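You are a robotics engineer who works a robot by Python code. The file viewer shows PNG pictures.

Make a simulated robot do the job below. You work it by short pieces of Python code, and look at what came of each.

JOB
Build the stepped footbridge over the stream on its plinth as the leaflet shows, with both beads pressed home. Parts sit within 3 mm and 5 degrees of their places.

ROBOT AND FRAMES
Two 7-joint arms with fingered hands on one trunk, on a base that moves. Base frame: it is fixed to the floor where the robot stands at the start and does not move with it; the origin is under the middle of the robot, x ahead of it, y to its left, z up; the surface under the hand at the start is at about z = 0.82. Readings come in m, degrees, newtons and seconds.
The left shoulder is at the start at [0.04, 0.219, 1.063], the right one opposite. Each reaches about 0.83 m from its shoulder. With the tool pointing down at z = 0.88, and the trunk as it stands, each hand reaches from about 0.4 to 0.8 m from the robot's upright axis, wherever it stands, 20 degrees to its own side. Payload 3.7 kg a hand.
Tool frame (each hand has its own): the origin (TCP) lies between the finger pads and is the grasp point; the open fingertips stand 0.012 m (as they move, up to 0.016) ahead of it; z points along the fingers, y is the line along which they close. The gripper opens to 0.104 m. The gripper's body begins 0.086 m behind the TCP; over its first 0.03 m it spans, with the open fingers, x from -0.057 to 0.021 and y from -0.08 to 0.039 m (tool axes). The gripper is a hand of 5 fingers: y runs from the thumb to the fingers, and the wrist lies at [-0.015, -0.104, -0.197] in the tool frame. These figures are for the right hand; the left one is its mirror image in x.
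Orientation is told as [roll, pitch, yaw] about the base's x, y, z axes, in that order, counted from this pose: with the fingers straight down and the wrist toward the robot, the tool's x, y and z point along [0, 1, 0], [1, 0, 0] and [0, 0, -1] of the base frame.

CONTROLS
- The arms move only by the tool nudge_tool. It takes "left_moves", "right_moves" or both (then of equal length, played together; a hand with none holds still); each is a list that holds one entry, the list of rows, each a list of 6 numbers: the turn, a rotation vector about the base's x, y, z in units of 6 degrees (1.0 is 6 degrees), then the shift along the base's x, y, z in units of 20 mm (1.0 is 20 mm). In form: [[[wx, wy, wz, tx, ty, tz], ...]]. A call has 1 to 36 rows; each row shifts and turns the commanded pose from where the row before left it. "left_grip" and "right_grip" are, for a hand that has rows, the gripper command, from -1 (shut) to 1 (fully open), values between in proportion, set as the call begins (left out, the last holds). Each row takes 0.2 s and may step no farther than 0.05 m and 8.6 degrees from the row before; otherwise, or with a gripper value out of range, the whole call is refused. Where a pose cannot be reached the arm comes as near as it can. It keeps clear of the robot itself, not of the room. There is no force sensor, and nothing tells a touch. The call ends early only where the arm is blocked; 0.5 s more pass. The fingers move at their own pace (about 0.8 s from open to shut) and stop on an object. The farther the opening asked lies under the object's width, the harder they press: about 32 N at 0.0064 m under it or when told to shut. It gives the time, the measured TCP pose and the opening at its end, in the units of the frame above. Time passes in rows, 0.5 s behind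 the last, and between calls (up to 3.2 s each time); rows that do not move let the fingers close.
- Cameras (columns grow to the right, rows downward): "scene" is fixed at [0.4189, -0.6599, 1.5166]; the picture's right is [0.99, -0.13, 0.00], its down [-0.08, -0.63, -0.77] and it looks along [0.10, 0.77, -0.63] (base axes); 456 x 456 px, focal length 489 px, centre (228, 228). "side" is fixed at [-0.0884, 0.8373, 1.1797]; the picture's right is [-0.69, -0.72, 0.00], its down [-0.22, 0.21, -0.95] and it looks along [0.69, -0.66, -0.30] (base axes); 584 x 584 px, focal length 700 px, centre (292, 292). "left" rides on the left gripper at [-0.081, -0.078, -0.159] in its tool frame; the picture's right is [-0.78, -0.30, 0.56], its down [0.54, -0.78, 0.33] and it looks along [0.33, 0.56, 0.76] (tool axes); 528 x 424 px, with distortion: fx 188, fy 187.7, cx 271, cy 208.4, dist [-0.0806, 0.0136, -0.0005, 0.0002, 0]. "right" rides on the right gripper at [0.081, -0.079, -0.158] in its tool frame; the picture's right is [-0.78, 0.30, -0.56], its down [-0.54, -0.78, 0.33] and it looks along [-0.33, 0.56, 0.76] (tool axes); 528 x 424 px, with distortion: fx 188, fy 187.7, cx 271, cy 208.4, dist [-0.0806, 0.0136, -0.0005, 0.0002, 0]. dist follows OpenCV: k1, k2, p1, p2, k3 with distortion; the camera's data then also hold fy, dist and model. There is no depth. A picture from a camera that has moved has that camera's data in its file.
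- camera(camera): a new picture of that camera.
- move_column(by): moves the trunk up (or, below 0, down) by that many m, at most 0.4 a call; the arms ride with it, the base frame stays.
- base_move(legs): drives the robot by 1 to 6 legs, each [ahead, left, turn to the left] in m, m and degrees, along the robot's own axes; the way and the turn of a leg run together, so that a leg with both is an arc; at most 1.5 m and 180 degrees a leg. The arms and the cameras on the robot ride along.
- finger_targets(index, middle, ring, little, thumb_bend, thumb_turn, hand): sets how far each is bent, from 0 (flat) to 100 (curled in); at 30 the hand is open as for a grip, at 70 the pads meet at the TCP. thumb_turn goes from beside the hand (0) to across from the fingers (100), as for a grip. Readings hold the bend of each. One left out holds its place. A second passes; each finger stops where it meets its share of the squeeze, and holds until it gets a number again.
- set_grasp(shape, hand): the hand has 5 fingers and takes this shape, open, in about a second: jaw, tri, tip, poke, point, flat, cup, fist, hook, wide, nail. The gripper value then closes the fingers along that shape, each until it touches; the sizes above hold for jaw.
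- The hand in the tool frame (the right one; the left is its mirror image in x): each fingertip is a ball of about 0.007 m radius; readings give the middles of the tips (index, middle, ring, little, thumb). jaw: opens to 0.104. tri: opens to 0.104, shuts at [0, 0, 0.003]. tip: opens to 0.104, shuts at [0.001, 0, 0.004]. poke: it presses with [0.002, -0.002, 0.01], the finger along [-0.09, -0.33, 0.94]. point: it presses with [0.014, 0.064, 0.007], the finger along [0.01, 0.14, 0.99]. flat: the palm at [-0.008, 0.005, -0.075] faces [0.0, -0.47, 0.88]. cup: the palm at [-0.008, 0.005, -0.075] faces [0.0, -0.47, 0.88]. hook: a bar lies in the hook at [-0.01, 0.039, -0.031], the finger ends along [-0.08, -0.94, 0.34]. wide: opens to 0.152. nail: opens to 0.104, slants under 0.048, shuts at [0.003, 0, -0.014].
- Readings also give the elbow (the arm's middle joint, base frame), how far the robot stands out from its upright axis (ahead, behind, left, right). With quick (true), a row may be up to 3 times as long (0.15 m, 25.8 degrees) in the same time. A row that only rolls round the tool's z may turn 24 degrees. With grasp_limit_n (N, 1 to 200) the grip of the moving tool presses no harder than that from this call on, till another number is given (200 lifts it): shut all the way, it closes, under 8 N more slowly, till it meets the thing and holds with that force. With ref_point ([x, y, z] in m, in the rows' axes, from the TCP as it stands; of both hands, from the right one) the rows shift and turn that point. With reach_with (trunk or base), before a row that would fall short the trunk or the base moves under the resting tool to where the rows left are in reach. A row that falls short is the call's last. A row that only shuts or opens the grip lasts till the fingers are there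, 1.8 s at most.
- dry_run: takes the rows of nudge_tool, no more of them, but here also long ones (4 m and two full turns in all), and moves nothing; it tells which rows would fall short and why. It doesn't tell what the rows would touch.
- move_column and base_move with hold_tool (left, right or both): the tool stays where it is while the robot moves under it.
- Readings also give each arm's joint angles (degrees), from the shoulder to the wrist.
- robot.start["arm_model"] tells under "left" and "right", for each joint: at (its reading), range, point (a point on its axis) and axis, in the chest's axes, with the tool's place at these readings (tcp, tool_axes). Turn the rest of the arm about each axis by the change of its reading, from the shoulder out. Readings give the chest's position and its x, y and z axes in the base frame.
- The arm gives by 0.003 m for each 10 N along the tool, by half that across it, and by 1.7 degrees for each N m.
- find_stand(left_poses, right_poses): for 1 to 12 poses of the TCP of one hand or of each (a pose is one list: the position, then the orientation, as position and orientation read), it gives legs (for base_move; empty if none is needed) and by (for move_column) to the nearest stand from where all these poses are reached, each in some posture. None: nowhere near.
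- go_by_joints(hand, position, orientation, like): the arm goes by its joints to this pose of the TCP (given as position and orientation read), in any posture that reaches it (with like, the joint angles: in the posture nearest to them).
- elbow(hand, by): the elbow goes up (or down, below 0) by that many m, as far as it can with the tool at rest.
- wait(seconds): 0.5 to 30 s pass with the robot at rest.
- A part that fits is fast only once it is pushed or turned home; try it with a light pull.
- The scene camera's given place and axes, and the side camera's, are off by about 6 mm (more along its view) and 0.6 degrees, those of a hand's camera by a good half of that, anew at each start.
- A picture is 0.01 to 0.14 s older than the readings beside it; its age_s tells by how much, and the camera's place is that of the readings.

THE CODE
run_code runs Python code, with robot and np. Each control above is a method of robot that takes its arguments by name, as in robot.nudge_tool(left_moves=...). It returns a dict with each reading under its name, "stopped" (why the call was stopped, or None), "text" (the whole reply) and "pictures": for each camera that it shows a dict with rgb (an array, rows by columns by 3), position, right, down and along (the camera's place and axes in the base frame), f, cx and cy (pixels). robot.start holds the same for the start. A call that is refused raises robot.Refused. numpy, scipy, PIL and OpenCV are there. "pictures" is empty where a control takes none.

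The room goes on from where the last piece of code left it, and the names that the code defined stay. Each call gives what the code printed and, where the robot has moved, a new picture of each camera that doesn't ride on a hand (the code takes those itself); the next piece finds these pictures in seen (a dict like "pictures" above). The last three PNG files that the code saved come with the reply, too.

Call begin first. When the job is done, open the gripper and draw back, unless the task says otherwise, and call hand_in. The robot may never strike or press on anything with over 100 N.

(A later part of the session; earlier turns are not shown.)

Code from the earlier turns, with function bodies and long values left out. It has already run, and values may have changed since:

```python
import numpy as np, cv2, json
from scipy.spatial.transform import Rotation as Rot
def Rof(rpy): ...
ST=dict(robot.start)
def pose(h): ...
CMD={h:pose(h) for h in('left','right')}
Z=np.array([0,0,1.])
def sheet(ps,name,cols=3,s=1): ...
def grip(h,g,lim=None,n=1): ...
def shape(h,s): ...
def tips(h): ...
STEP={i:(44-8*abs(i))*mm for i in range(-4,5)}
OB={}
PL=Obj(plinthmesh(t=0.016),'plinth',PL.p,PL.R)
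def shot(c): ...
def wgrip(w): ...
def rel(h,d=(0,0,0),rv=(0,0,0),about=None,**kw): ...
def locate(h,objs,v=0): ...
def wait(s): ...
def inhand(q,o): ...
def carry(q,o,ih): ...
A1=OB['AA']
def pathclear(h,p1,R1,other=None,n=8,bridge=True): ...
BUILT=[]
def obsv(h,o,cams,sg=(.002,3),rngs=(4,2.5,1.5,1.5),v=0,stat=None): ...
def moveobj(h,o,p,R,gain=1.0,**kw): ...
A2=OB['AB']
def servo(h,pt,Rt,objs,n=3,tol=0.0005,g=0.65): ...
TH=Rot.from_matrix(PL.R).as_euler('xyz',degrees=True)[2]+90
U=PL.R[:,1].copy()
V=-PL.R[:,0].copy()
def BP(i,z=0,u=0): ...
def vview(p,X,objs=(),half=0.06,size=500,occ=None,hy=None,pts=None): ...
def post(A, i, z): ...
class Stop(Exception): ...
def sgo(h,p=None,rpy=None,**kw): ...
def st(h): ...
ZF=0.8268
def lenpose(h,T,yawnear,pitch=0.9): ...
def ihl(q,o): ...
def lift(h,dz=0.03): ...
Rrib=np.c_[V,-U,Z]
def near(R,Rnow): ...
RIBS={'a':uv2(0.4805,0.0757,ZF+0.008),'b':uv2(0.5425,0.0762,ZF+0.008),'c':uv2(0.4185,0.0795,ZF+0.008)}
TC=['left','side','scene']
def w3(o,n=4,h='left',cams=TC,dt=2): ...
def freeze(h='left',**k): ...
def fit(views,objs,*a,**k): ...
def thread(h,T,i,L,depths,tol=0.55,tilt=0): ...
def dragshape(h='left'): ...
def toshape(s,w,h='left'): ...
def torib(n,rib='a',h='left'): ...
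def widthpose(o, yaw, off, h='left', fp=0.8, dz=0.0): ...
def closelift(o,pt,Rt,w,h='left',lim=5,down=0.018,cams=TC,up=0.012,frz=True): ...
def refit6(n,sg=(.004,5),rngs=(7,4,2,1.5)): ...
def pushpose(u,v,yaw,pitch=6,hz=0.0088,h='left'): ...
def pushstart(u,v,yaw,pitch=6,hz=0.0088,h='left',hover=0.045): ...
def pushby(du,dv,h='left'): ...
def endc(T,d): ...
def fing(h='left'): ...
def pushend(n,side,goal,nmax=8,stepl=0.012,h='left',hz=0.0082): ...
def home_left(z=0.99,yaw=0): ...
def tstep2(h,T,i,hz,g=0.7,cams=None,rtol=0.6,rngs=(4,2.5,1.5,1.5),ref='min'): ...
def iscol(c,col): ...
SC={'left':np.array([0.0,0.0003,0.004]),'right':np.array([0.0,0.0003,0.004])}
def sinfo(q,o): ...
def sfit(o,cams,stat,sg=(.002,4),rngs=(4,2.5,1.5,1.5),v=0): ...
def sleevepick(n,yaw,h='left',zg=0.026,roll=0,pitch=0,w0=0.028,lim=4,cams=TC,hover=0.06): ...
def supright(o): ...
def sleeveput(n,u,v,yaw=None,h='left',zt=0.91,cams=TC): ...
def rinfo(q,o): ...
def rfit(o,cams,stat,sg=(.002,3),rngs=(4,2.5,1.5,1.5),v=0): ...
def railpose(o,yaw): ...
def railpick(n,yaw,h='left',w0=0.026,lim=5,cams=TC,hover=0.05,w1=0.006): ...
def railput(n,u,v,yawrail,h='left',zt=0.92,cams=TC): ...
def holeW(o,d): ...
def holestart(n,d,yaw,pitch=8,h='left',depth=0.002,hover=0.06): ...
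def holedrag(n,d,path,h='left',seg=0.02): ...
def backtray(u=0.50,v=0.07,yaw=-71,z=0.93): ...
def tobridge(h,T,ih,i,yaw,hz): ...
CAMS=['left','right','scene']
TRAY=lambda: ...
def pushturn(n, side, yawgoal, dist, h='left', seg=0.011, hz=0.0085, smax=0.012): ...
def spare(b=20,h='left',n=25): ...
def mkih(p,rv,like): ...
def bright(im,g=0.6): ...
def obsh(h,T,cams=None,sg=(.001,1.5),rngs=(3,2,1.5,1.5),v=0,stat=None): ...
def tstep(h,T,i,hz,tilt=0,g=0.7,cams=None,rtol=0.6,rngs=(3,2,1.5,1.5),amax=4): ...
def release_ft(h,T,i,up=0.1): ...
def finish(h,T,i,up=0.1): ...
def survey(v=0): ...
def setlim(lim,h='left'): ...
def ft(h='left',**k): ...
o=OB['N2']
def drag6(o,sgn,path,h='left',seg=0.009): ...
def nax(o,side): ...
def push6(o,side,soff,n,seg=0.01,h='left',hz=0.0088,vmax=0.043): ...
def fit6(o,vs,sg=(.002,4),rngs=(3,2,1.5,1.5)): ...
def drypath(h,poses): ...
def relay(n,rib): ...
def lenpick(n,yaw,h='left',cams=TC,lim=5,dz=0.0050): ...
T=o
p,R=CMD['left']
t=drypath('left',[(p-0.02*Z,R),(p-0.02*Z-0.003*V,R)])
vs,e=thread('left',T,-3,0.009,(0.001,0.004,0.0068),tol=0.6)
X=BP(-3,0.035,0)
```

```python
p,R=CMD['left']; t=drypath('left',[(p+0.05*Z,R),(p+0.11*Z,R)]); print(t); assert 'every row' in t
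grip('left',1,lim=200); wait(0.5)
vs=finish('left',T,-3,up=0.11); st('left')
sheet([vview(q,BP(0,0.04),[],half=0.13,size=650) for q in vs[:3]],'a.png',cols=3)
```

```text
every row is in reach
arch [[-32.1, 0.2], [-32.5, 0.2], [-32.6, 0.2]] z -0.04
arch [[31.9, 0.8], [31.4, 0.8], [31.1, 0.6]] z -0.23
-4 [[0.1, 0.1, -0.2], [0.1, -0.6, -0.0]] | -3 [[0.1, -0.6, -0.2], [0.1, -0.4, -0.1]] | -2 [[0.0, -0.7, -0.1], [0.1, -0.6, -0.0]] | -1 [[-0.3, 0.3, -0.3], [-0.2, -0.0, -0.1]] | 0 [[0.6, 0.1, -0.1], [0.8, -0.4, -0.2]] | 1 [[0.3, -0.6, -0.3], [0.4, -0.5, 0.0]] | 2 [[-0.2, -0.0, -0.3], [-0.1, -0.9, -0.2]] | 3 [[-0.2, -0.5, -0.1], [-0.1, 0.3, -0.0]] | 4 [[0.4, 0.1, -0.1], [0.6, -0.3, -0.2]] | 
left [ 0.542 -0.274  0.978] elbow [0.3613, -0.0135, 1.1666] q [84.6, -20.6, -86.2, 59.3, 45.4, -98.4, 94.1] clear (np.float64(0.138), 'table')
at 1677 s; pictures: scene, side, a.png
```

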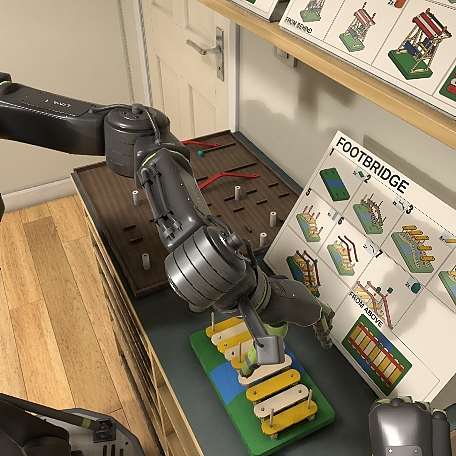

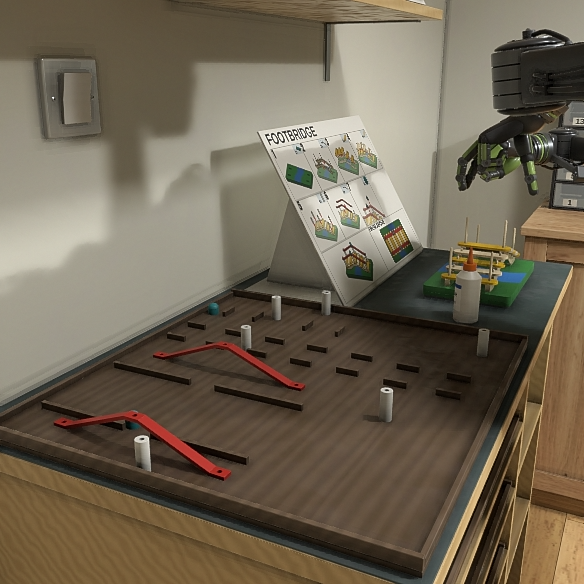

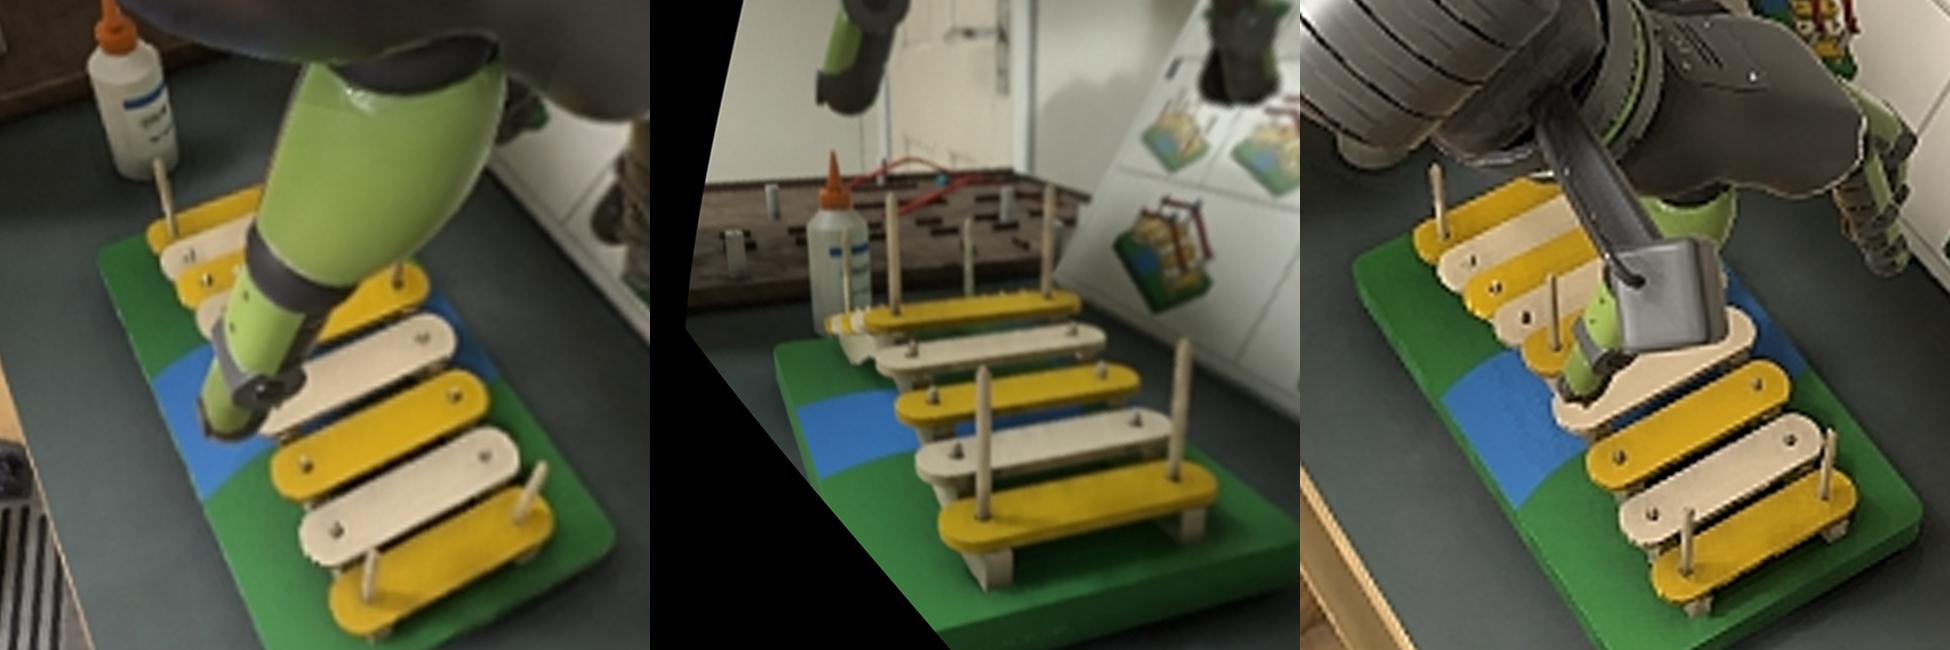

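```python
def sfit(o,cams,stat,sg=(.002,4),rngs=(4,2.5,1.5,1.5),v=0):
    vs=[shot(c) for c in cams]
    fit(vs,[o]+[x for x in stat if x is not o],{o:[sg[0]]*3+[sg[1],sg[1],0.001]},v=v,rngs=rngs); return vs
def sleevepick(n,yaw,h='left',zg=0.027,roll=0,pitch=0,w0=0.028,lim=5,cams=TC,hover=0.06):
    o=OB[n]; o.gone=True; shape(h,'jaw'); toshape('tri',w0,h); Rt=Rof([roll,pitch,yaw]); ref=TRAY()
    f=lambda: o.p+zg*Z-Rt@SC[h]
    sgo(h,f()+hover*Z,Rt,astep=5); st(h); sgo(h,f()+0.028*Z,Rt,step=0.012)
    vs=[shot(c) for c in cams]; fit(vs,ref+[o],{o:[.002,.002,.00001,.001,.001,.001]},v=0,rngs=(4,2.5,1.5)); pt=f()
    servo(h,pt+0.028*Z,Rt,ref+[o],1,0.001); rel(h,(0,0,-0.028),step=0.007,v=False); servo(h,pt,Rt,ref+[o],4,0.0006)
    grip(h,wgrip(0.002),lim=lim); wait(1.5); print('  w',ST[h+'_gripper_width'],(tips(h)[[0,1,4]]*1000).round(1).tolist())
    vs=sfit(o,cams,ref); o.ih=inhand(vs[0],o); print('  ',*sinfo(vs[0],o))
    rel(h,(0,0,0.012),step=0.005,v=False); freeze(); vs=sobs(h,o,cams,ref,sg=(.002,4)); print('  lifted',ST[h+'_gripper_width'],*sinfo(vs[0],o),'z',round((o.p[2]-ZF)*1000,1))
    return vs
def sobs(h,o,cams=None,stat=None,sg=(.0007,1.5),rngs=(3,2,1.5,1.5),v=0):
    cams=cams or CAMS; stat=[PL]+BUILT if stat is None else stat
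    vs=[shot(c) for c in cams]; vs[0]['sig']=(0.0015,0.25); carry(vs[0],o,o.ih); fit(vs,stat,v=0,occ=[o]); carry(vs[0],o,o.ih)
    fit(vs,[o]+stat,{o:[sg[0]]*3+[sg[1],sg[1],0.001]},v=v,rngs=rngs); o.ih=inhand(vs[0],o); return vs
def ptop(A,i): return post(A,i,STEP[i]+0.0506)
def serr(o,A,i):
    z=o.p[2]-PL.p[2]; e=o.p-post(A,i,z); ax=o.R[:,2]-A.R[:,2]
    return np.array([e@U*1000,e@V*1000,(o.p[2]-ptop(A,i)[2])*1000,np.degrees(ax@U),np.degrees(ax@V)])
def sstep(h,o,A,i,hz,g=0.7,atol=1.2,rot=True):
    e=serr(o,A,i); d=-(e[0]*U+e[1]*V)/1000; d*=g if np.abs(d).max()<0.002 else 0.95; d=d+(hz-e[2]/1000)*Z
    rv=np.zeros(3)
    if rot and np.abs(e[3:]).max()>atol: rv=np.clip(np.degrees(np.cross(o.R[:,2],A.R[:,2]))*0.8,-4,4)
    dR=Rot.from_rotvec(np.radians(rv)).as_matrix(); t=pose(h)[0]
    rel(h,d+(dR@(t-o.p)-(t-o.p)),rv,v=False,step=0.008); vs=sobs(h,o); e=serr(o,A,i); print('h%.1f'%(hz*1000),e.round(2).tolist(),*sinfo(vs[0],o)); return vs,e
def sleeveto(h,o,A,i,yaw,hz=0.02):
    p,R=CMD[h]; sgo(h,np.r_[p[:2],0.995],R,step=0.02)
    Rh=Rof([0,0,yaw]); ax=Rh@o.ih[1][:,2]; c=np.cross(ax,Z); Rh=Rot.from_rotvec(c).as_matrix()@Rh
    ph=ptop(A,i)+hz*Z-Rh@o.ih[0]; w=np.r_[ph[:2],0.995]; c=pathclear(h,w,Rh); print(c)
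    if c[0]<0.0: raise Stop('path')
    sgo(h,w,Rh,astep=4); st(h); vs=sobs(h,o,v=1); print(serr(o,A,i).round(1),*sinfo(vs[0],o)); return sstep(h,o,A,i,hz)
backtray(0.60,0.07,yaw=0,z=0.94)
o=OB['S1']; vs=sleevepick('S1',0)
sheet([vview(q,o.p+0.016*Z,[o],half=0.045,size=600) for q in vs],'a.png')
```

```text
left [0.544 0.26  0.947] elbow [0.1793, 0.4143, 1.1743] q [77.9, 73.1, -84.9, 105.8, 61.5, -54.6, 41.0] clear (np.float64(0.047), 'shelf')
left [0.559 0.291 0.925] elbow [0.1843, 0.4158, 1.1708] q [75.4, 72.4, -85.4, 98.2, 64.3, -49.2, 34.5] clear (np.float64(0.045), 'tray')
  servo 1 err mm [ 0.2   0.23 -0.59] deg [ 0.07 -0.28  0.2 ] sd [0.11 0.07 0.11]
  servo 1 err mm [-0.41  0.   -0.48] deg [-0.01 -0.14  0.23] sd [0.08 0.06 0.1 ]
  w 0.0048 [[-7.6, 10.4, 4.5], [8.8, 9.0, 4.1], [-0.3, -9.8, 3.4]]
   grip pt [-1.2  1.   3.5] axis deg [1.  2.1]
  lifted 0.0074 grip pt [-0.7  1.3  4.2] axis deg [2.3 2.2] z 12.3
at 1700 s; pictures: scene, side, a.png
```

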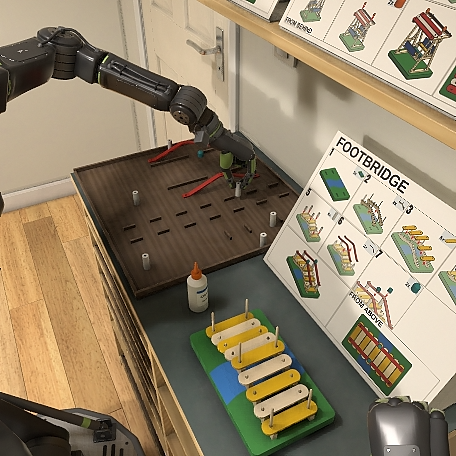

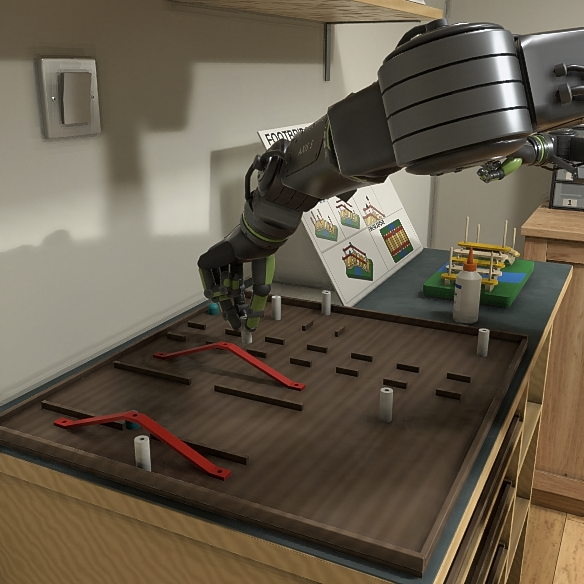

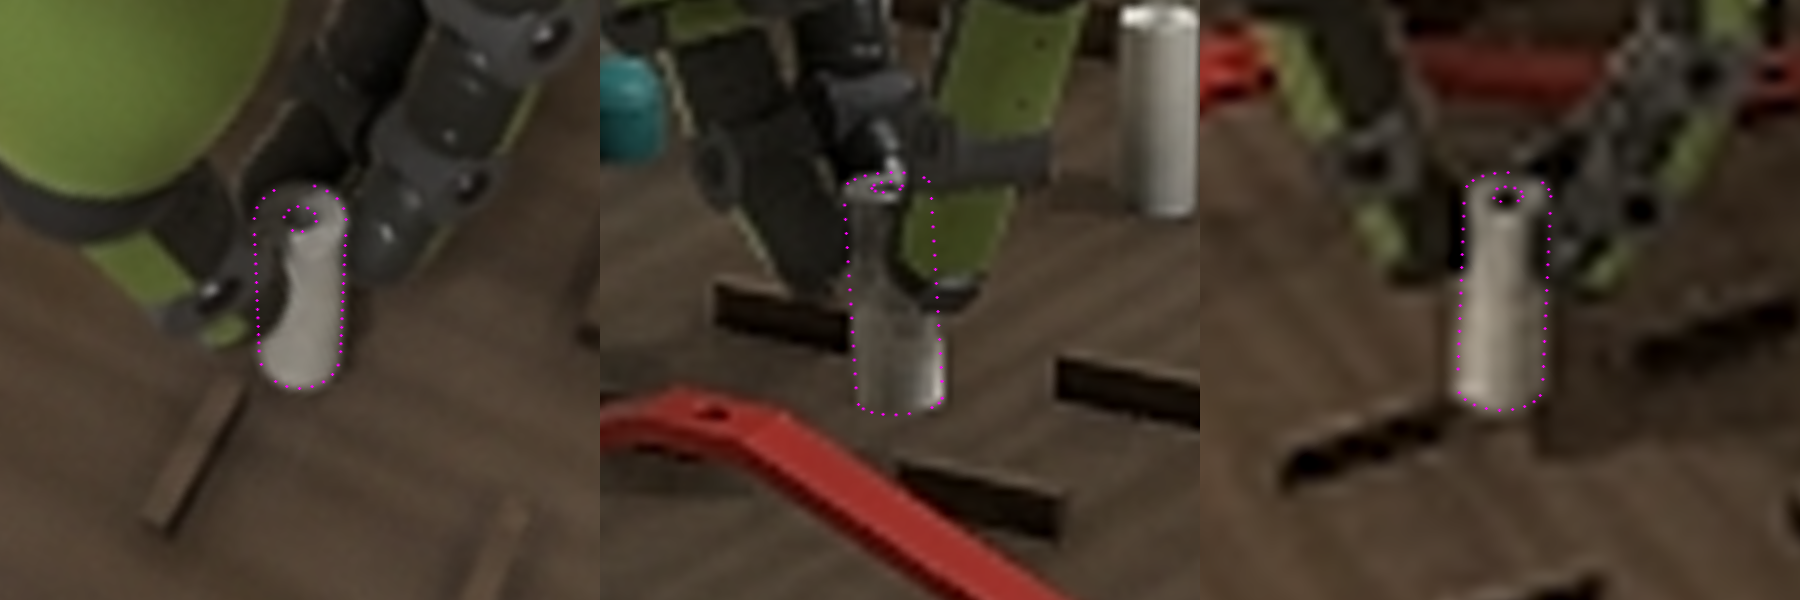

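```python
CAMS=['left','right','scene','side']
vs,e=sleeveto('left',o,A1,4,5)
vs,e=sstep('left',o,A1,4,0.006)
X=ptop(A1,4)+0.012*Z
sheet([bright(vview(q,X,[o,A1],half=0.045,size=490),0.8) for q in vs],'a.png',cols=4)
```

```text
(np.float64(0.012384975261466757), 'shelf')
left [ 0.519 -0.104  0.999] elbow [0.3815, 0.1872, 1.1894] q [88.8, 16.4, -88.0, 106.3, 50.5, -95.8, 90.9] clear (np.float64(0.073), 'shelf')
 fit 0w:26/53(0.13) 0p:294/326(0.09) 0w:94/109(0.16) 0w:50/82(0.49) 0y:48/49(0.10) 0y:49/50(0.09) 0y:73/74(0.33) 0y:54/54(0.22) 0y:82/85(0.28) 0w:67/69(0.11) 0w:46/47(0.19) 0w:46/46(0.23) 0w:43/43(0.08) 1w:6/46(0.43) 1p:102/184(0.09) 1w:99/134(0.13) 1w:90/131(0.23) 1y:86/87(0.08) 1y:6/7(0.12) 1y:4/5(0.69) 1y:81/83(0.07) 1y:81/84(0.09) 1w:9/9(0.33) 1w:49/49(0.06) 1w:53/54(0.07) 2w:36/53(0.21) 2p:222/284(0.09) 2w:91/129(0.32) 2w:67/95(0.22) 2y:82/84(0.09) 2y:47/47(0.06) 2y:54/55(0.08) 2y:91/91(0.06) 2y:79/82(0.18) 2w:38/38(0.08) 2w:44/44(0.05) 2w:67/67(0.13) 2w:64/64(0.09) 3w:7/44(1.39) 3p:144/298(0.12) 3w:40/126(0.45) 3w:84/119(0.21) 3y:44/86(0.10) 3y:62/76(0.17) 3y:39/44(0.21) 3w:28/28(0.07) 3w:38/62(0.08) 3w:7/8(0.10)
[ 2.5 -5.6 65.5  2.3  0.7] grip pt [-1.1  1.6  3.9] axis deg [3.2 3.5]
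h20.0 [-1.48, 0.73, 19.95, 1.42, 0.87] grip pt [-0.9  1.8  4. ] axis deg [4. 4.]
h6.0 [-0.81, -0.02, 7.12, -0.54, 0.4] grip pt [-1.   1.4  3.9] axis deg [4.3 3.4]
at 1708 s; pictures: scene, side, a.png
```

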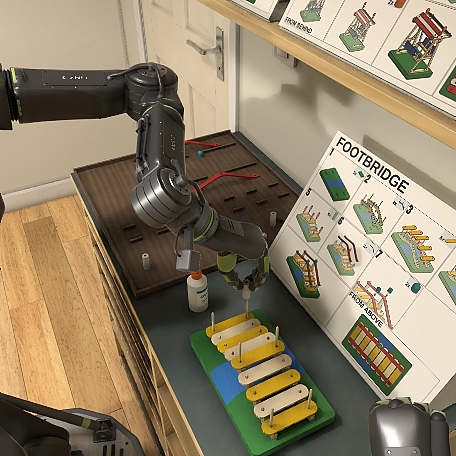

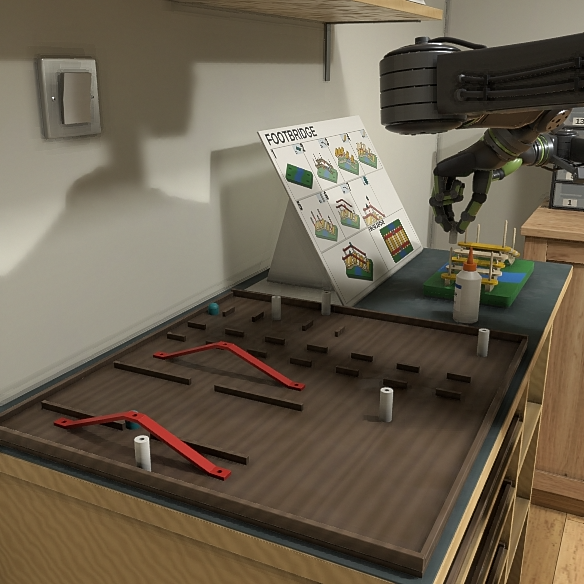

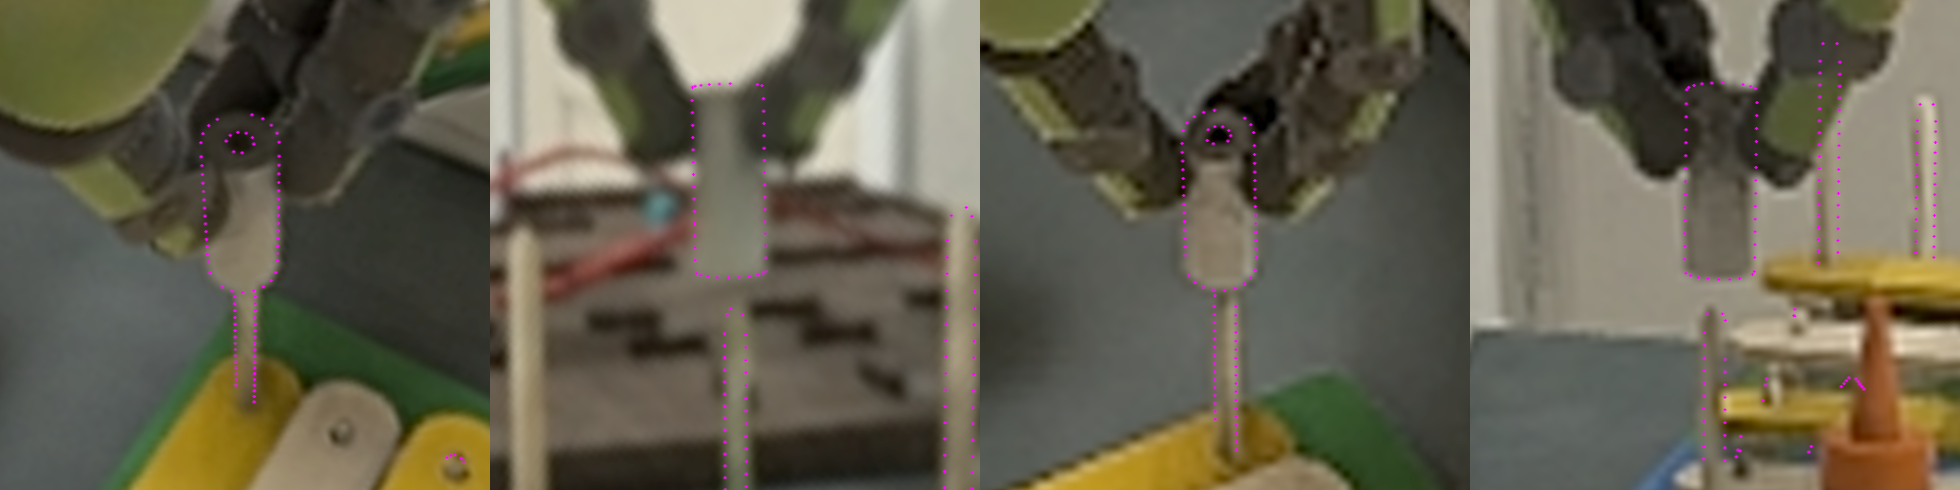

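```python
def sthread(h,o,A,i,depths=(0.001,0.004,0.009,0.016,0.024,0.032)):
    for k in range(8):
        vs,e=sstep(h,o,A,i,0.002,atol=1.5)
        if np.abs(e[:2]).max()<0.6: break
    else: raise Stop('not aligned')
    for dd in depths:
        vs,e=sstep(h,o,A,i,-dd,rot=False)
        if e[2]>-dd*1000+2.4: print('LAG'); return vs,False
    return vs,True
def srelease(h,o,A,i,w=0.03):
    grip(h,wgrip(w),lim=200); wait(0.5); rel(h,(0,0,0.015),step=0.007,v=False); rel(h,(0,0,0.99-CMD[h][0][2]),step=0.015,v=False)
    o.p=post(A,i,STEP[i]+0.004); o.R=np.eye(3)
    vs=sfit(o,CAMS,[PL]+BUILT,sg=(.002,1)); e=serr(o,A,i); print('seated: xy',e[:2].round(2),'gap over tread',round(e[2]+46.6,2),'axis',e[3:].round(1))
    if o not in BUILT: BUILT.append(o)
    return vs
vs,ok=sthread('left',o,A1,4)
X=ptop(A1,4)-0.012*Z
sheet([bright(vview(q,X,[o,A1],half=0.045,size=490),0.8) for q in vs],'a.png',cols=4)
```

```text
h2.0 [-0.22, 0.11, 1.19, -0.52, 0.68] grip pt [-1.   1.4  3.9] axis deg [4.5 3.3]
h-1.0 [0.59, 0.34, -0.05, -1.03, 0.51] grip pt [-1.2  1.3  3.6] axis deg [4.2 2.8]
h-4.0 [0.26, -0.33, -4.5, -0.41, 0.66] grip pt [-0.9  1.6  4.1] axis deg [4.5 3.4]
h-9.0 [-0.22, -0.12, -9.05, -0.83, 0.94] grip pt [-1.1  1.3  3.7] axis deg [4.6 2.7]
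h-16.0 [-0.19, -0.54, -15.9, -0.75, 0.97] grip pt [-1.   1.3  3.4] axis deg [4.7 2.9]
h-24.0 [-0.04, -0.48, -23.54, -0.66, 1.58] grip pt [-1.6  1.5  3.6] axis deg [5.3 2.8]
h-32.0 [0.16, 0.08, -32.82, -0.19, 1.47] grip pt [-0.9  1.9  3.9] axis deg [5.3 3.2]
at 1714 s; pictures: scene, side, a.png
```

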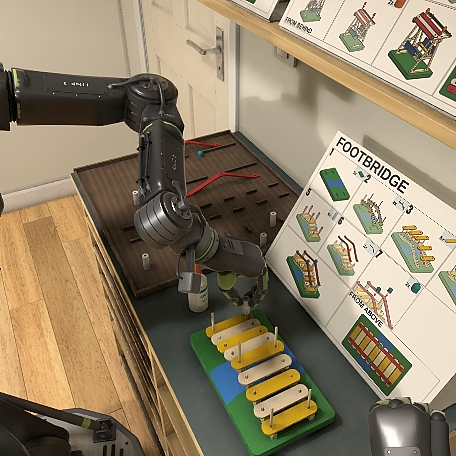

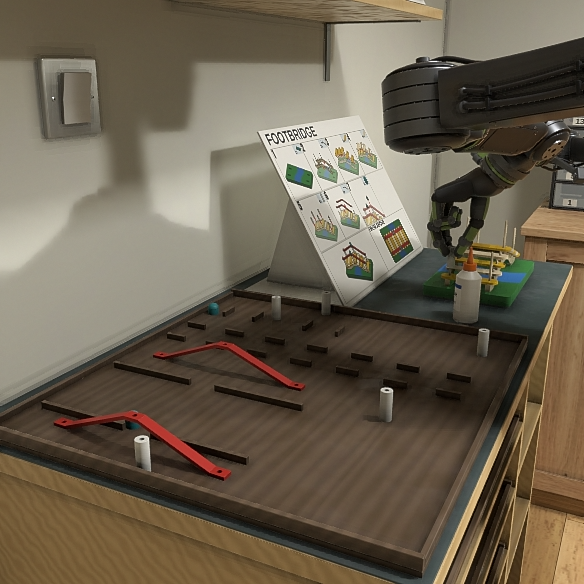

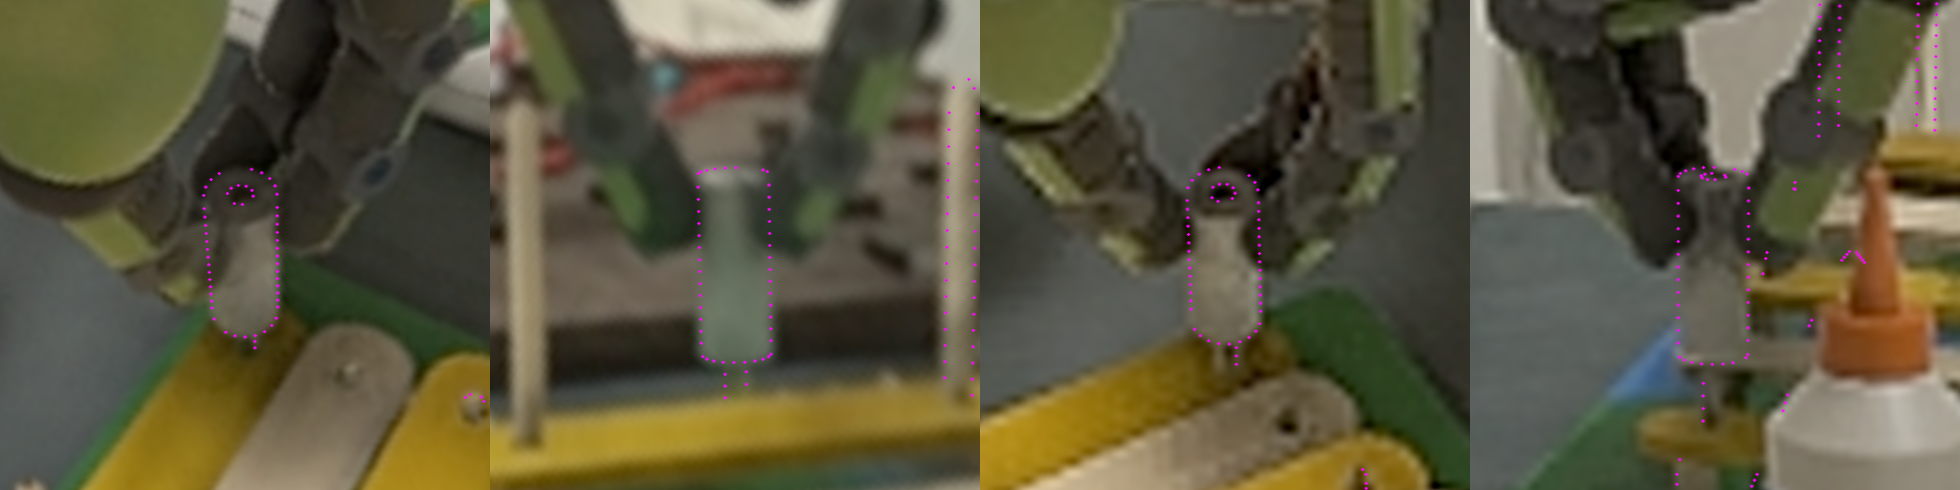

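```python
vs=srelease('left',o,A1,4); ims=[bright(vview(q,X,[o],half=0.045,size=490),0.8) for q in vs]
backtray(0.60,0.0,yaw=0,z=0.94)
o=OB['S2']; vs=sleevepick('S2',0)
assert o.p[2]-ZF>0.009
vs,e=sleeveto('left',o,A2,4,0)
vs,e=sstep('left',o,A2,4,0.006)
X=ptop(A2,4)+0.012*Z
sheet(ims+[bright(vview(q,X,[o,A2],half=0.045,size=490),0.8) for q in vs],'a.png',cols=4)
```

```text
seated: xy [ 0.2  -0.68] gap over tread 0.12 axis [-0.   0.2]
left [0.568 0.197 0.947] elbow [0.2285, 0.393, 1.1695] q [79.2, 63.2, -85.4, 105.0, 57.0, -59.9, 49.6] clear (np.float64(0.045), 'shelf')
left [0.622 0.18  0.925] elbow [0.2736, 0.3619, 1.1523] q [77.5, 53.2, -85.1, 91.1, 57.0, -57.0, 46.1] clear (np.float64(0.045), 'tray')
  servo 1 err mm [-0.37  0.48 -1.46] deg [-0.19  0.08 -0.03] sd [0.15 0.09 0.29]
  servo 0 err mm [ 0.47  0.35 -0.45] deg [-0.16 -0.09  0.  ] sd [0.12 0.09 0.31]
  w 0.0033 [[-8.5, 7.1, 3.8], [8.9, 9.3, 4.2], [0.0, -10.3, 3.1]]
   grip pt [ 0.9 -0.4  4.8] axis deg [-1.5 -0.1]
  lifted 0.0055 grip pt [1.2 0.2 5.4] axis deg [-0.3  0.4] z 11.7
(np.float64(0.003953531993505233), 'shelf')
left [ 0.459 -0.126  1.001] elbow [0.3832, 0.1831, 1.1845] q [88.0, 15.3, -87.0, 116.0, 52.3, -98.4, 96.4] clear (np.float64(0.067), 'bottle')
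 fit 0w:22/53(0.23) 0p:184/297(0.11) 0w:73/97(0.14) 0w:111/119(0.32) 0y:47/49(0.09) 0y:41/46(0.16) 0y:79/79(0.27) 0y:56/56(0.22) 0y:82/83(0.34) 0w:60/60(0.13) 0w:49/49(0.23) 0w:43/43(0.18) 0w:37/37(0.06) 0w:35/46(0.05) 1w:4/43(0.12) 1p:110/183(0.10) 1w:78/110(0.19) 1w:92/131(0.22) 1y:87/87(0.06) 1y:6/7(0.27) 1y:3/5(0.66) 1y:80/83(0.07) 1y:83/84(0.09) 1w:9/9(0.30) 1w:47/48(0.06) 1w:53/54(0.06) 1w:22/30(0.31) 2w:27/54(0.19) 2p:221/282(0.08) 2w:67/105(0.23) 2w:67/95(0.22) 2y:81/84(0.09) 2y:42/43(0.05) 2y:54/55(0.09) 2y:89/91(0.06) 2y:79/82(0.18) 2w:38/38(0.10) 2w:43/44(0.07) 2w:67/67(0.13) 2w:64/64(0.11) 2w:22/43(0.14) 3w:18/44(1.19) 3p:138/282(0.15) 3w:17/104(0.83) 3w:83/119(0.18) 3y:37/81(0.12) 3y:58/72(0.18) 3y:3/4(1.96) 3y:38/44(0.19) 3w:21/27(0.07) 3w:24/49(0.07) 3w:7/8(0.14) 3w:29/38(0.20)
[ 1.3 -3.8 64.2  1.8  1. ] grip pt [ 1.5 -0.3  5. ] axis deg [1.2 1.1]
h20.0 [-1.07, 0.54, 20.28, 1.02, 0.72] grip pt [ 1.8 -0.1  5.1] axis deg [1.9 1.5]
h6.0 [-0.36, 0.5, 6.2, 1.58, 1.61] grip pt [ 2.1 -0.2  5. ] axis deg [2.9 1.6]
at 1744 s; pictures: scene, side, a.png
```

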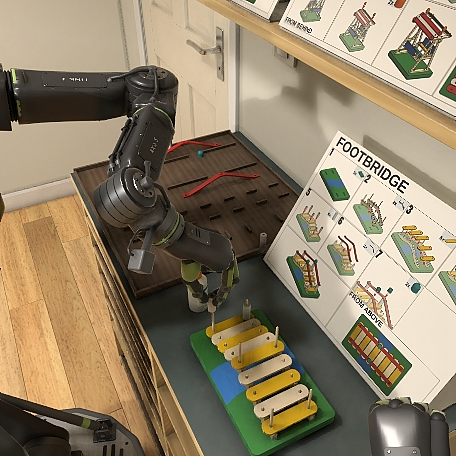

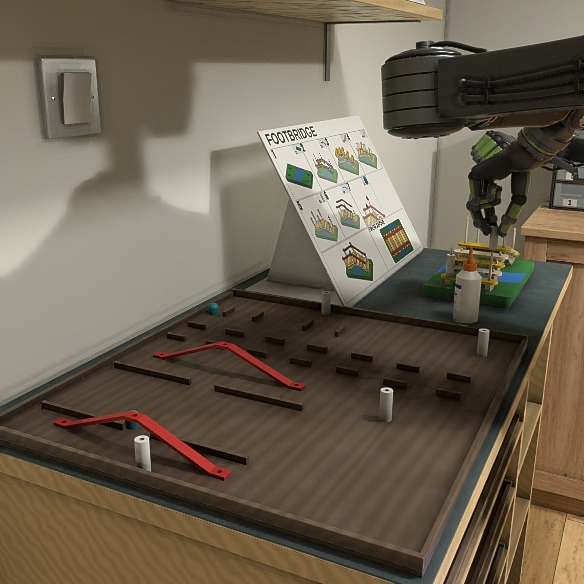

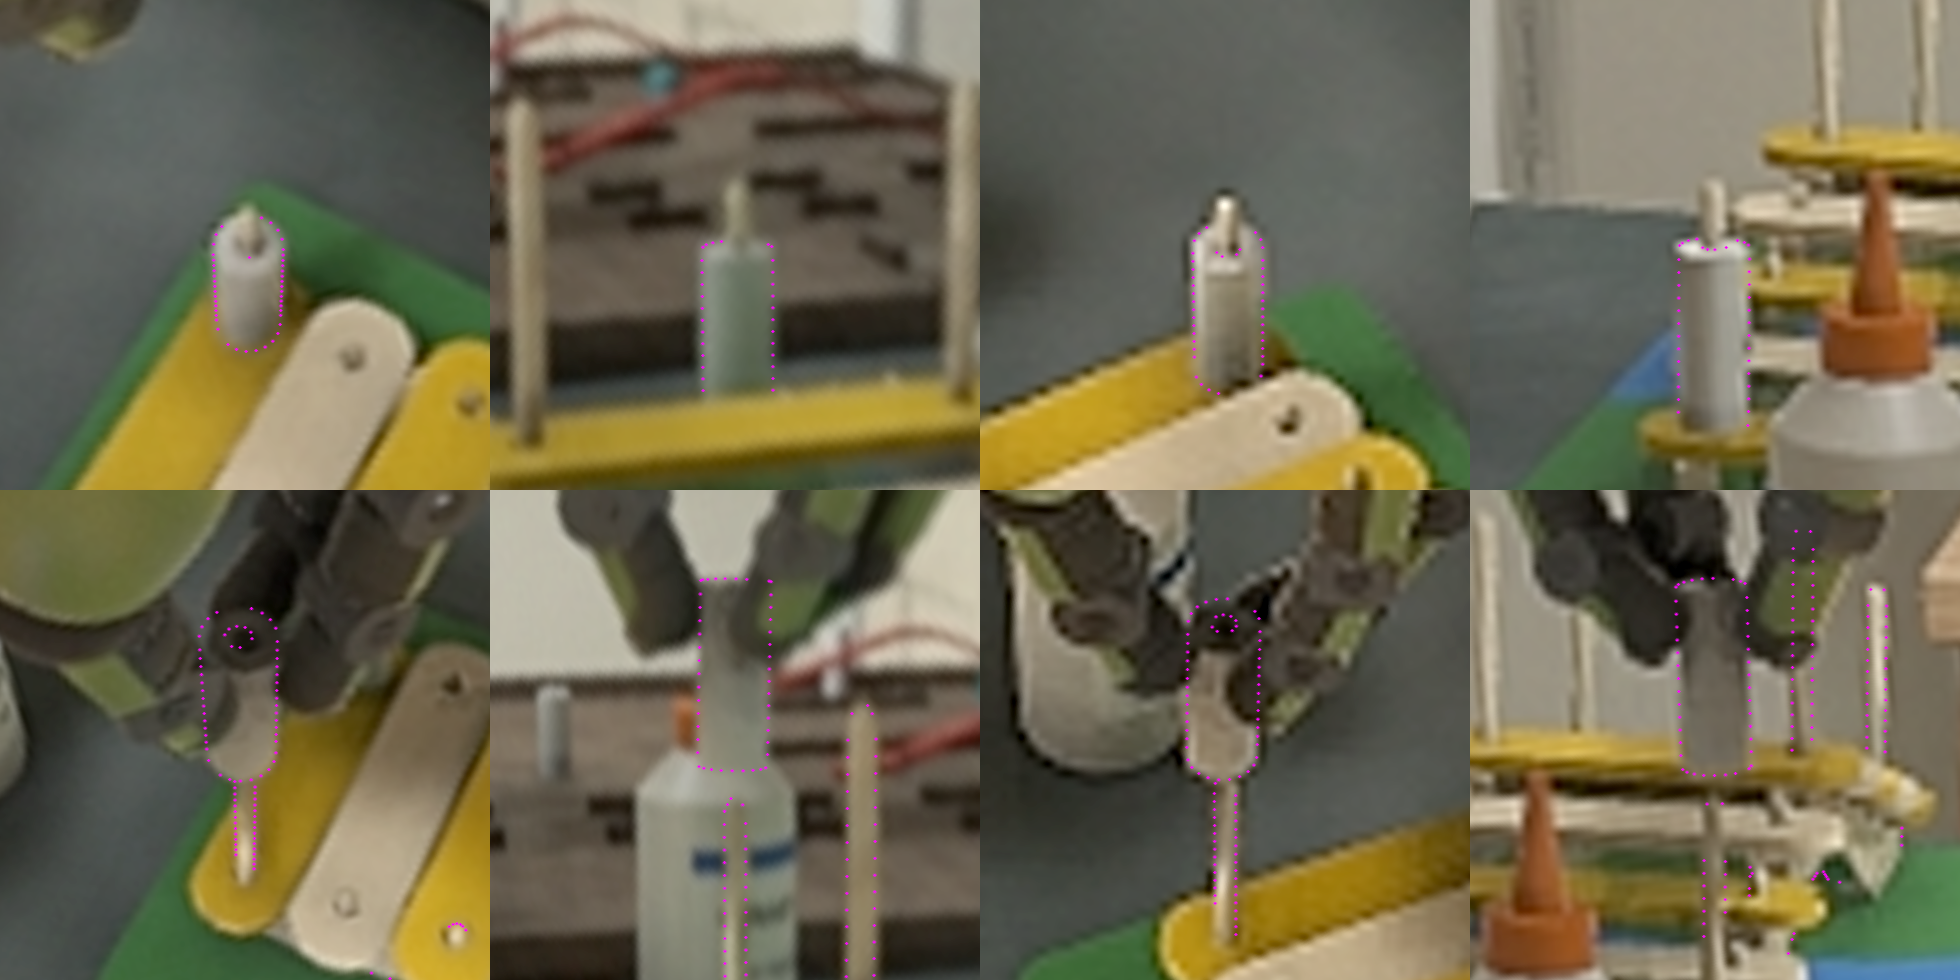

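```python
def sthread(h,o,A,i,depths=(0.001,0.004,0.009,0.016,0.024,0.032)):
    for k in range(8):
        vs,e=sstep(h,o,A,i,0.002,atol=2.5)
        if np.abs(e[:2]).max()<0.6: break
    else: raise Stop('not aligned')
    for dd in depths:
        vs,e=sstep(h,o,A,i,-dd,rot=False)
        if e[2]>-dd*1000+2.4: print('LAG'); return vs,False
    return vs,True
_sobs=sobs
def sobs(h,o,cams=None,stat=None,sg=(.0006,0.6),**k): return _sobs(h,o,cams,stat,sg=sg,**k)
vs,ok=sthread('left',o,A2,4); st('left'); X=ptop(A2,4)-0.012*Z
ims=[bright(vview(q,X,[o],half=0.045,size=490),0.8) for q in vs]
if ok:
    vs=srelease('left',o,A2,4); ims+=[bright(vview(q,X,[o],half=0.045,size=490),0.8) for q in vs]
sheet(ims,'a.png',cols=4)
```

```text
h2.0 [-0.59, -0.37, 2.66, 1.56, 1.6] grip pt [ 2.  -0.3  4.6] axis deg [3.  1.6]
h-1.0 [-0.07, 0.32, -0.54, 1.6, 1.55] grip pt [ 2.  -0.3  4.7] axis deg [2.9 1.6]
h-4.0 [-0.05, 0.01, -4.47, 1.75, 1.47] grip pt [ 2.1 -0.1  5.2] axis deg [2.9 1.8]
h-9.0 [-0.12, -0.29, -9.19, 1.71, 1.38] grip pt [ 1.8 -0.1  5.2] axis deg [2.8 1.8]
h-16.0 [0.33, -0.27, -16.52, 1.69, 0.98] grip pt [ 1.3 -0.2  5.3] axis deg [2.3 1.9]
h-24.0 [-0.13, -0.29, -22.07, 1.28, 0.74] grip pt [1.4 0.1 5.5] axis deg [2.  1.6]
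h-32.0 [-0.33, 0.55, -33.87, 1.66, 0.8] grip pt [ 1.6 -0.3  5.5] axis deg [2.1 1.8]
left [ 0.456 -0.122  0.903] elbow [0.3788, 0.1822, 1.1288] q [78.5, 14.8, -97.6, 113.8, 38.2, -92.9, 100.3] clear (np.float64(0.024), 'bottle')
seated: xy [0.11 0.39] gap over tread -0.61 axis [-0.1 -1. ]
at 1753 s; pictures: scene, side, a.png
```

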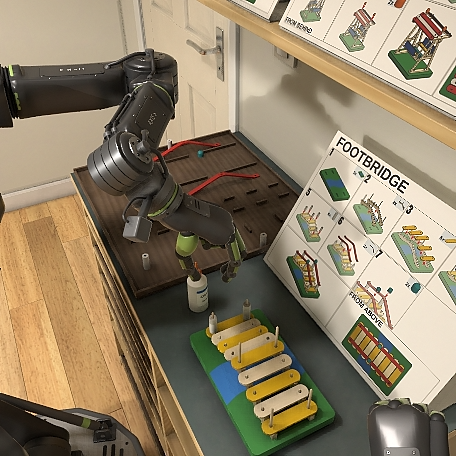

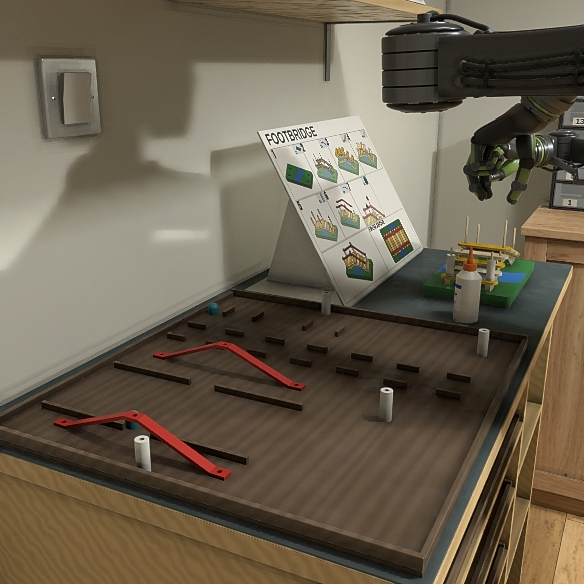

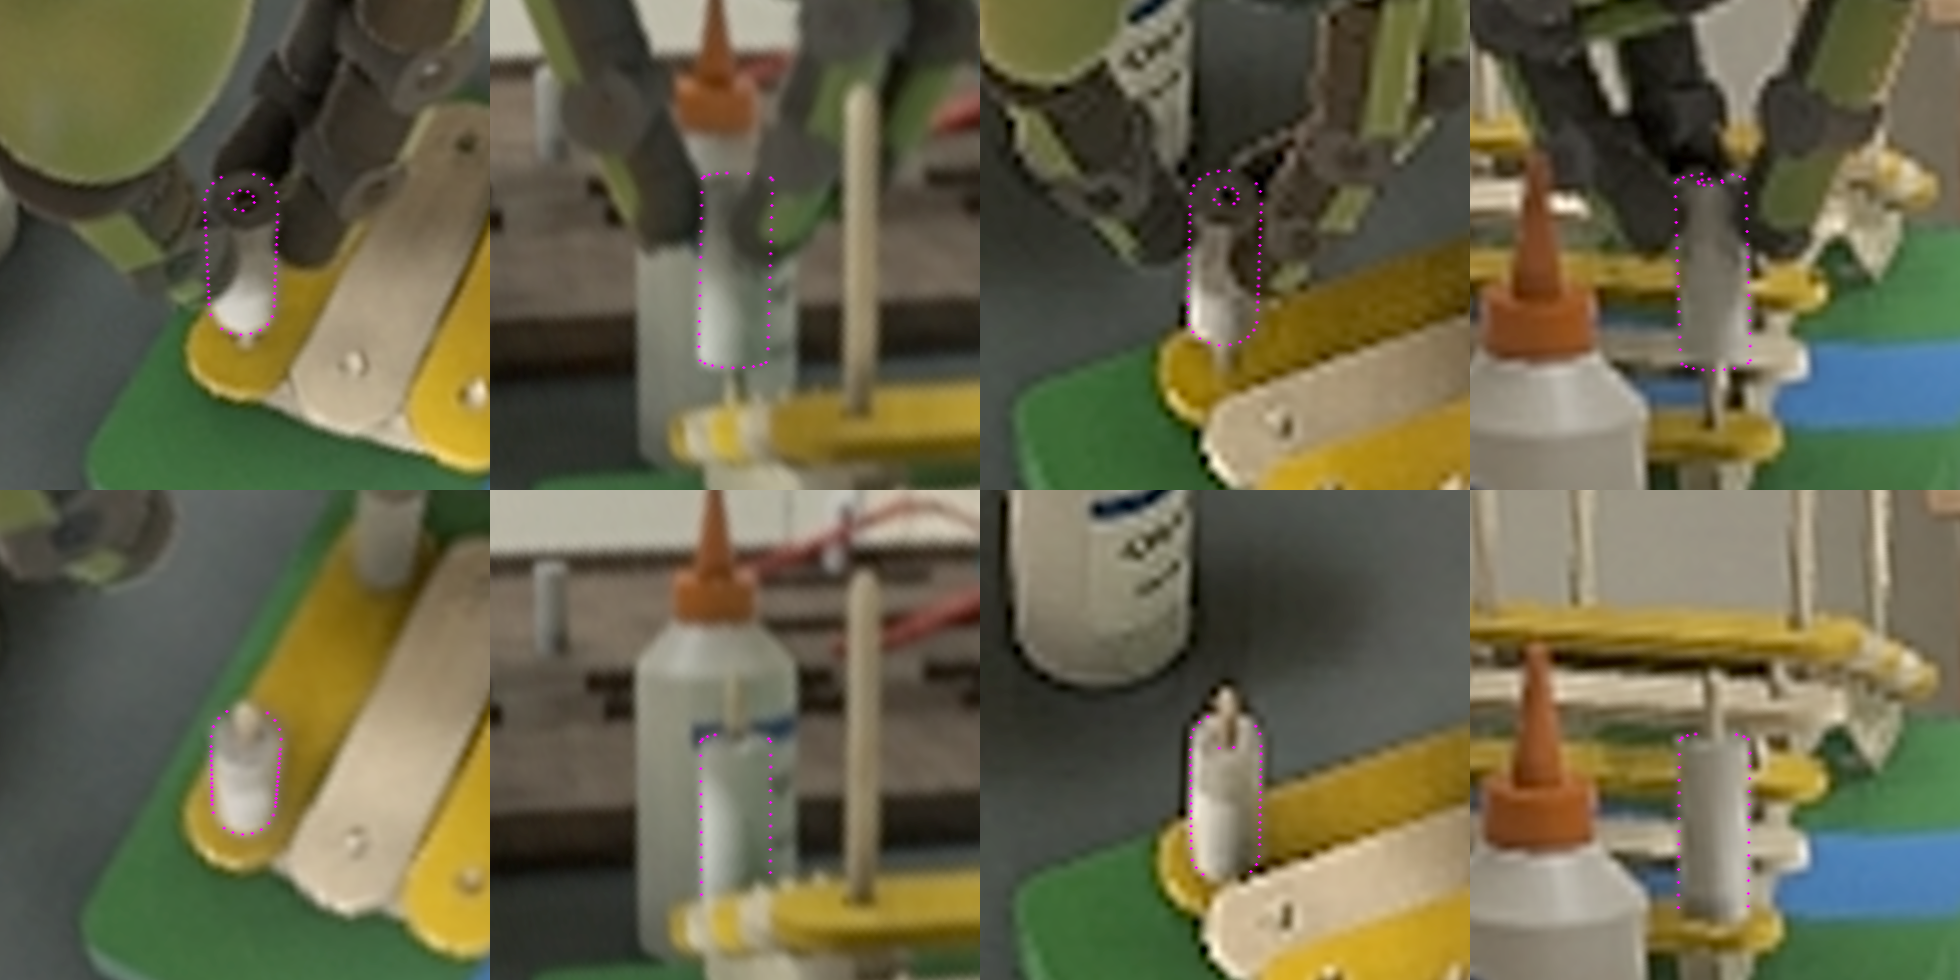

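```python
backtray(0.56,-0.04,yaw=25,z=0.95)
o=OB['S3']; vs=sleevepick('S3',25)
assert o.p[2]-ZF>0.009
rel('left',0.02*V+0.02*Z,step=0.01,v=False); rel('left',-0.05*U+0.04*Z,v=False)
vs,e=sleeveto('left',o,A1,0,0,hz=0.015)
vs,e=sstep('left',o,A1,0,0.006)
X=ptop(A1,0)+0.012*Z
sheet([bright(vview(q,X,[o,A1],half=0.045,size=490),0.8) for q in vs],'a.png',cols=4)
```

```text
left [0.544 0.144 0.956] elbow [0.2768, 0.3595, 1.1662] q [81.9, 52.9, -87.3, 113.4, 47.1, -85.7, 86.8] clear (np.float64(0.076), 'shelf')
left [0.586 0.112 0.923] elbow [0.3132, 0.3228, 1.1515] q [81.0, 43.5, -90.3, 102.0, 45.1, -82.0, 87.6] clear (np.float64(0.018), 'leaflet')
  servo 1 err mm [-0.46 -0.24 -0.88] deg [-0.08 -0.25  0.01] sd [0.27 0.48 0.86]
  servo 4 err mm [ 0.98  1.42 -2.42] deg [-0.43 -0.1  -0.14] sd [0.28 0.67 0.92]
  w 0.0046 [[-9.4, 7.5, 4.4], [8.8, 8.9, 4.1], [0.1, -11.2, 3.6]]
   grip pt [ 1.8 -0.3  5.8] axis deg [1.8 0.9]
  lifted 0.0052 grip pt [ 1.9 -0.7  5.3] axis deg [ 0.8 -0.2] z 12.0
(np.float64(0.035169978573649924), 'bridge')
left [ 0.551 -0.198  1.001] elbow [0.3904, 0.1089, 1.1843] q [89.0, 1.4, -86.4, 84.8, 52.4, -88.9, 82.0] clear (np.float64(0.093), 'shelf')
 fit 0w:36/53(0.22) 0p:266/308(0.08) 0w:68/87(0.19) 0w:29/58(0.81) 0y:52/54(0.10) 0y:33/37(0.07) 0y:54/54(0.08) 0y:82/85(0.15) 0y:78/82(0.35) 0w:46/47(0.08) 0w:45/45(0.07) 0w:69/70(0.14) 0w:67/68(0.20) 0w:40/47(0.13) 0w:39/44(0.13) 1w:8/44(0.23) 1p:104/185(0.09) 1w:76/110(0.12) 1w:73/107(0.24) 1y:87/87(0.07) 1y:6/7(0.28) 1y:4/5(0.16) 1y:81/84(0.06) 1y:81/83(0.09) 1w:9/9(0.33) 1w:48/49(0.05) 1w:53/54(0.07) 1w:26/30(0.26) 1w:12/29(0.04) 2w:34/54(0.20) 2p:213/283(0.09) 2w:64/105(0.33) 2w:39/72(0.42) 2y:82/84(0.08) 2y:35/38(0.06) 2y:54/55(0.09) 2y:90/91(0.06) 2y:81/82(0.14) 2w:38/38(0.07) 2w:44/44(0.09) 2w:67/67(0.13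) 2w:64/64(0.14) 2w:35/44(0.06) 2w:33/42(0.14) 3w:22/45(0.67) 3p:136/282(0.13) 3w:23/104(0.54) 3w:68/99(0.19) 3y:29/74(0.25) 3y:50/64(0.14) 3y:3/4(1.96) 3y:38/44(0.20) 3w:23/25(0.13) 3w:18/43(0.10) 3w:7/8(0.11) 3w:29/38(0.20) 3w:21/33(0.20)
[ 0.8 -4.8 32.   1.8 -0.7] grip pt [ 1.9 -0.5  5.2] axis deg [0.4 0.9]
h15.0 [0.01, 1.25, 14.84, 0.71, -0.74] grip pt [ 1.9 -0.1  5.6] axis deg [0.  1.6]
h6.0 [0.4, 0.39, 6.93, 0.95, -1.08] grip pt [ 1.6 -0.1  5.3] axis deg [-0.2  1.9]
at 1783 s; pictures: scene, side, a.png
```

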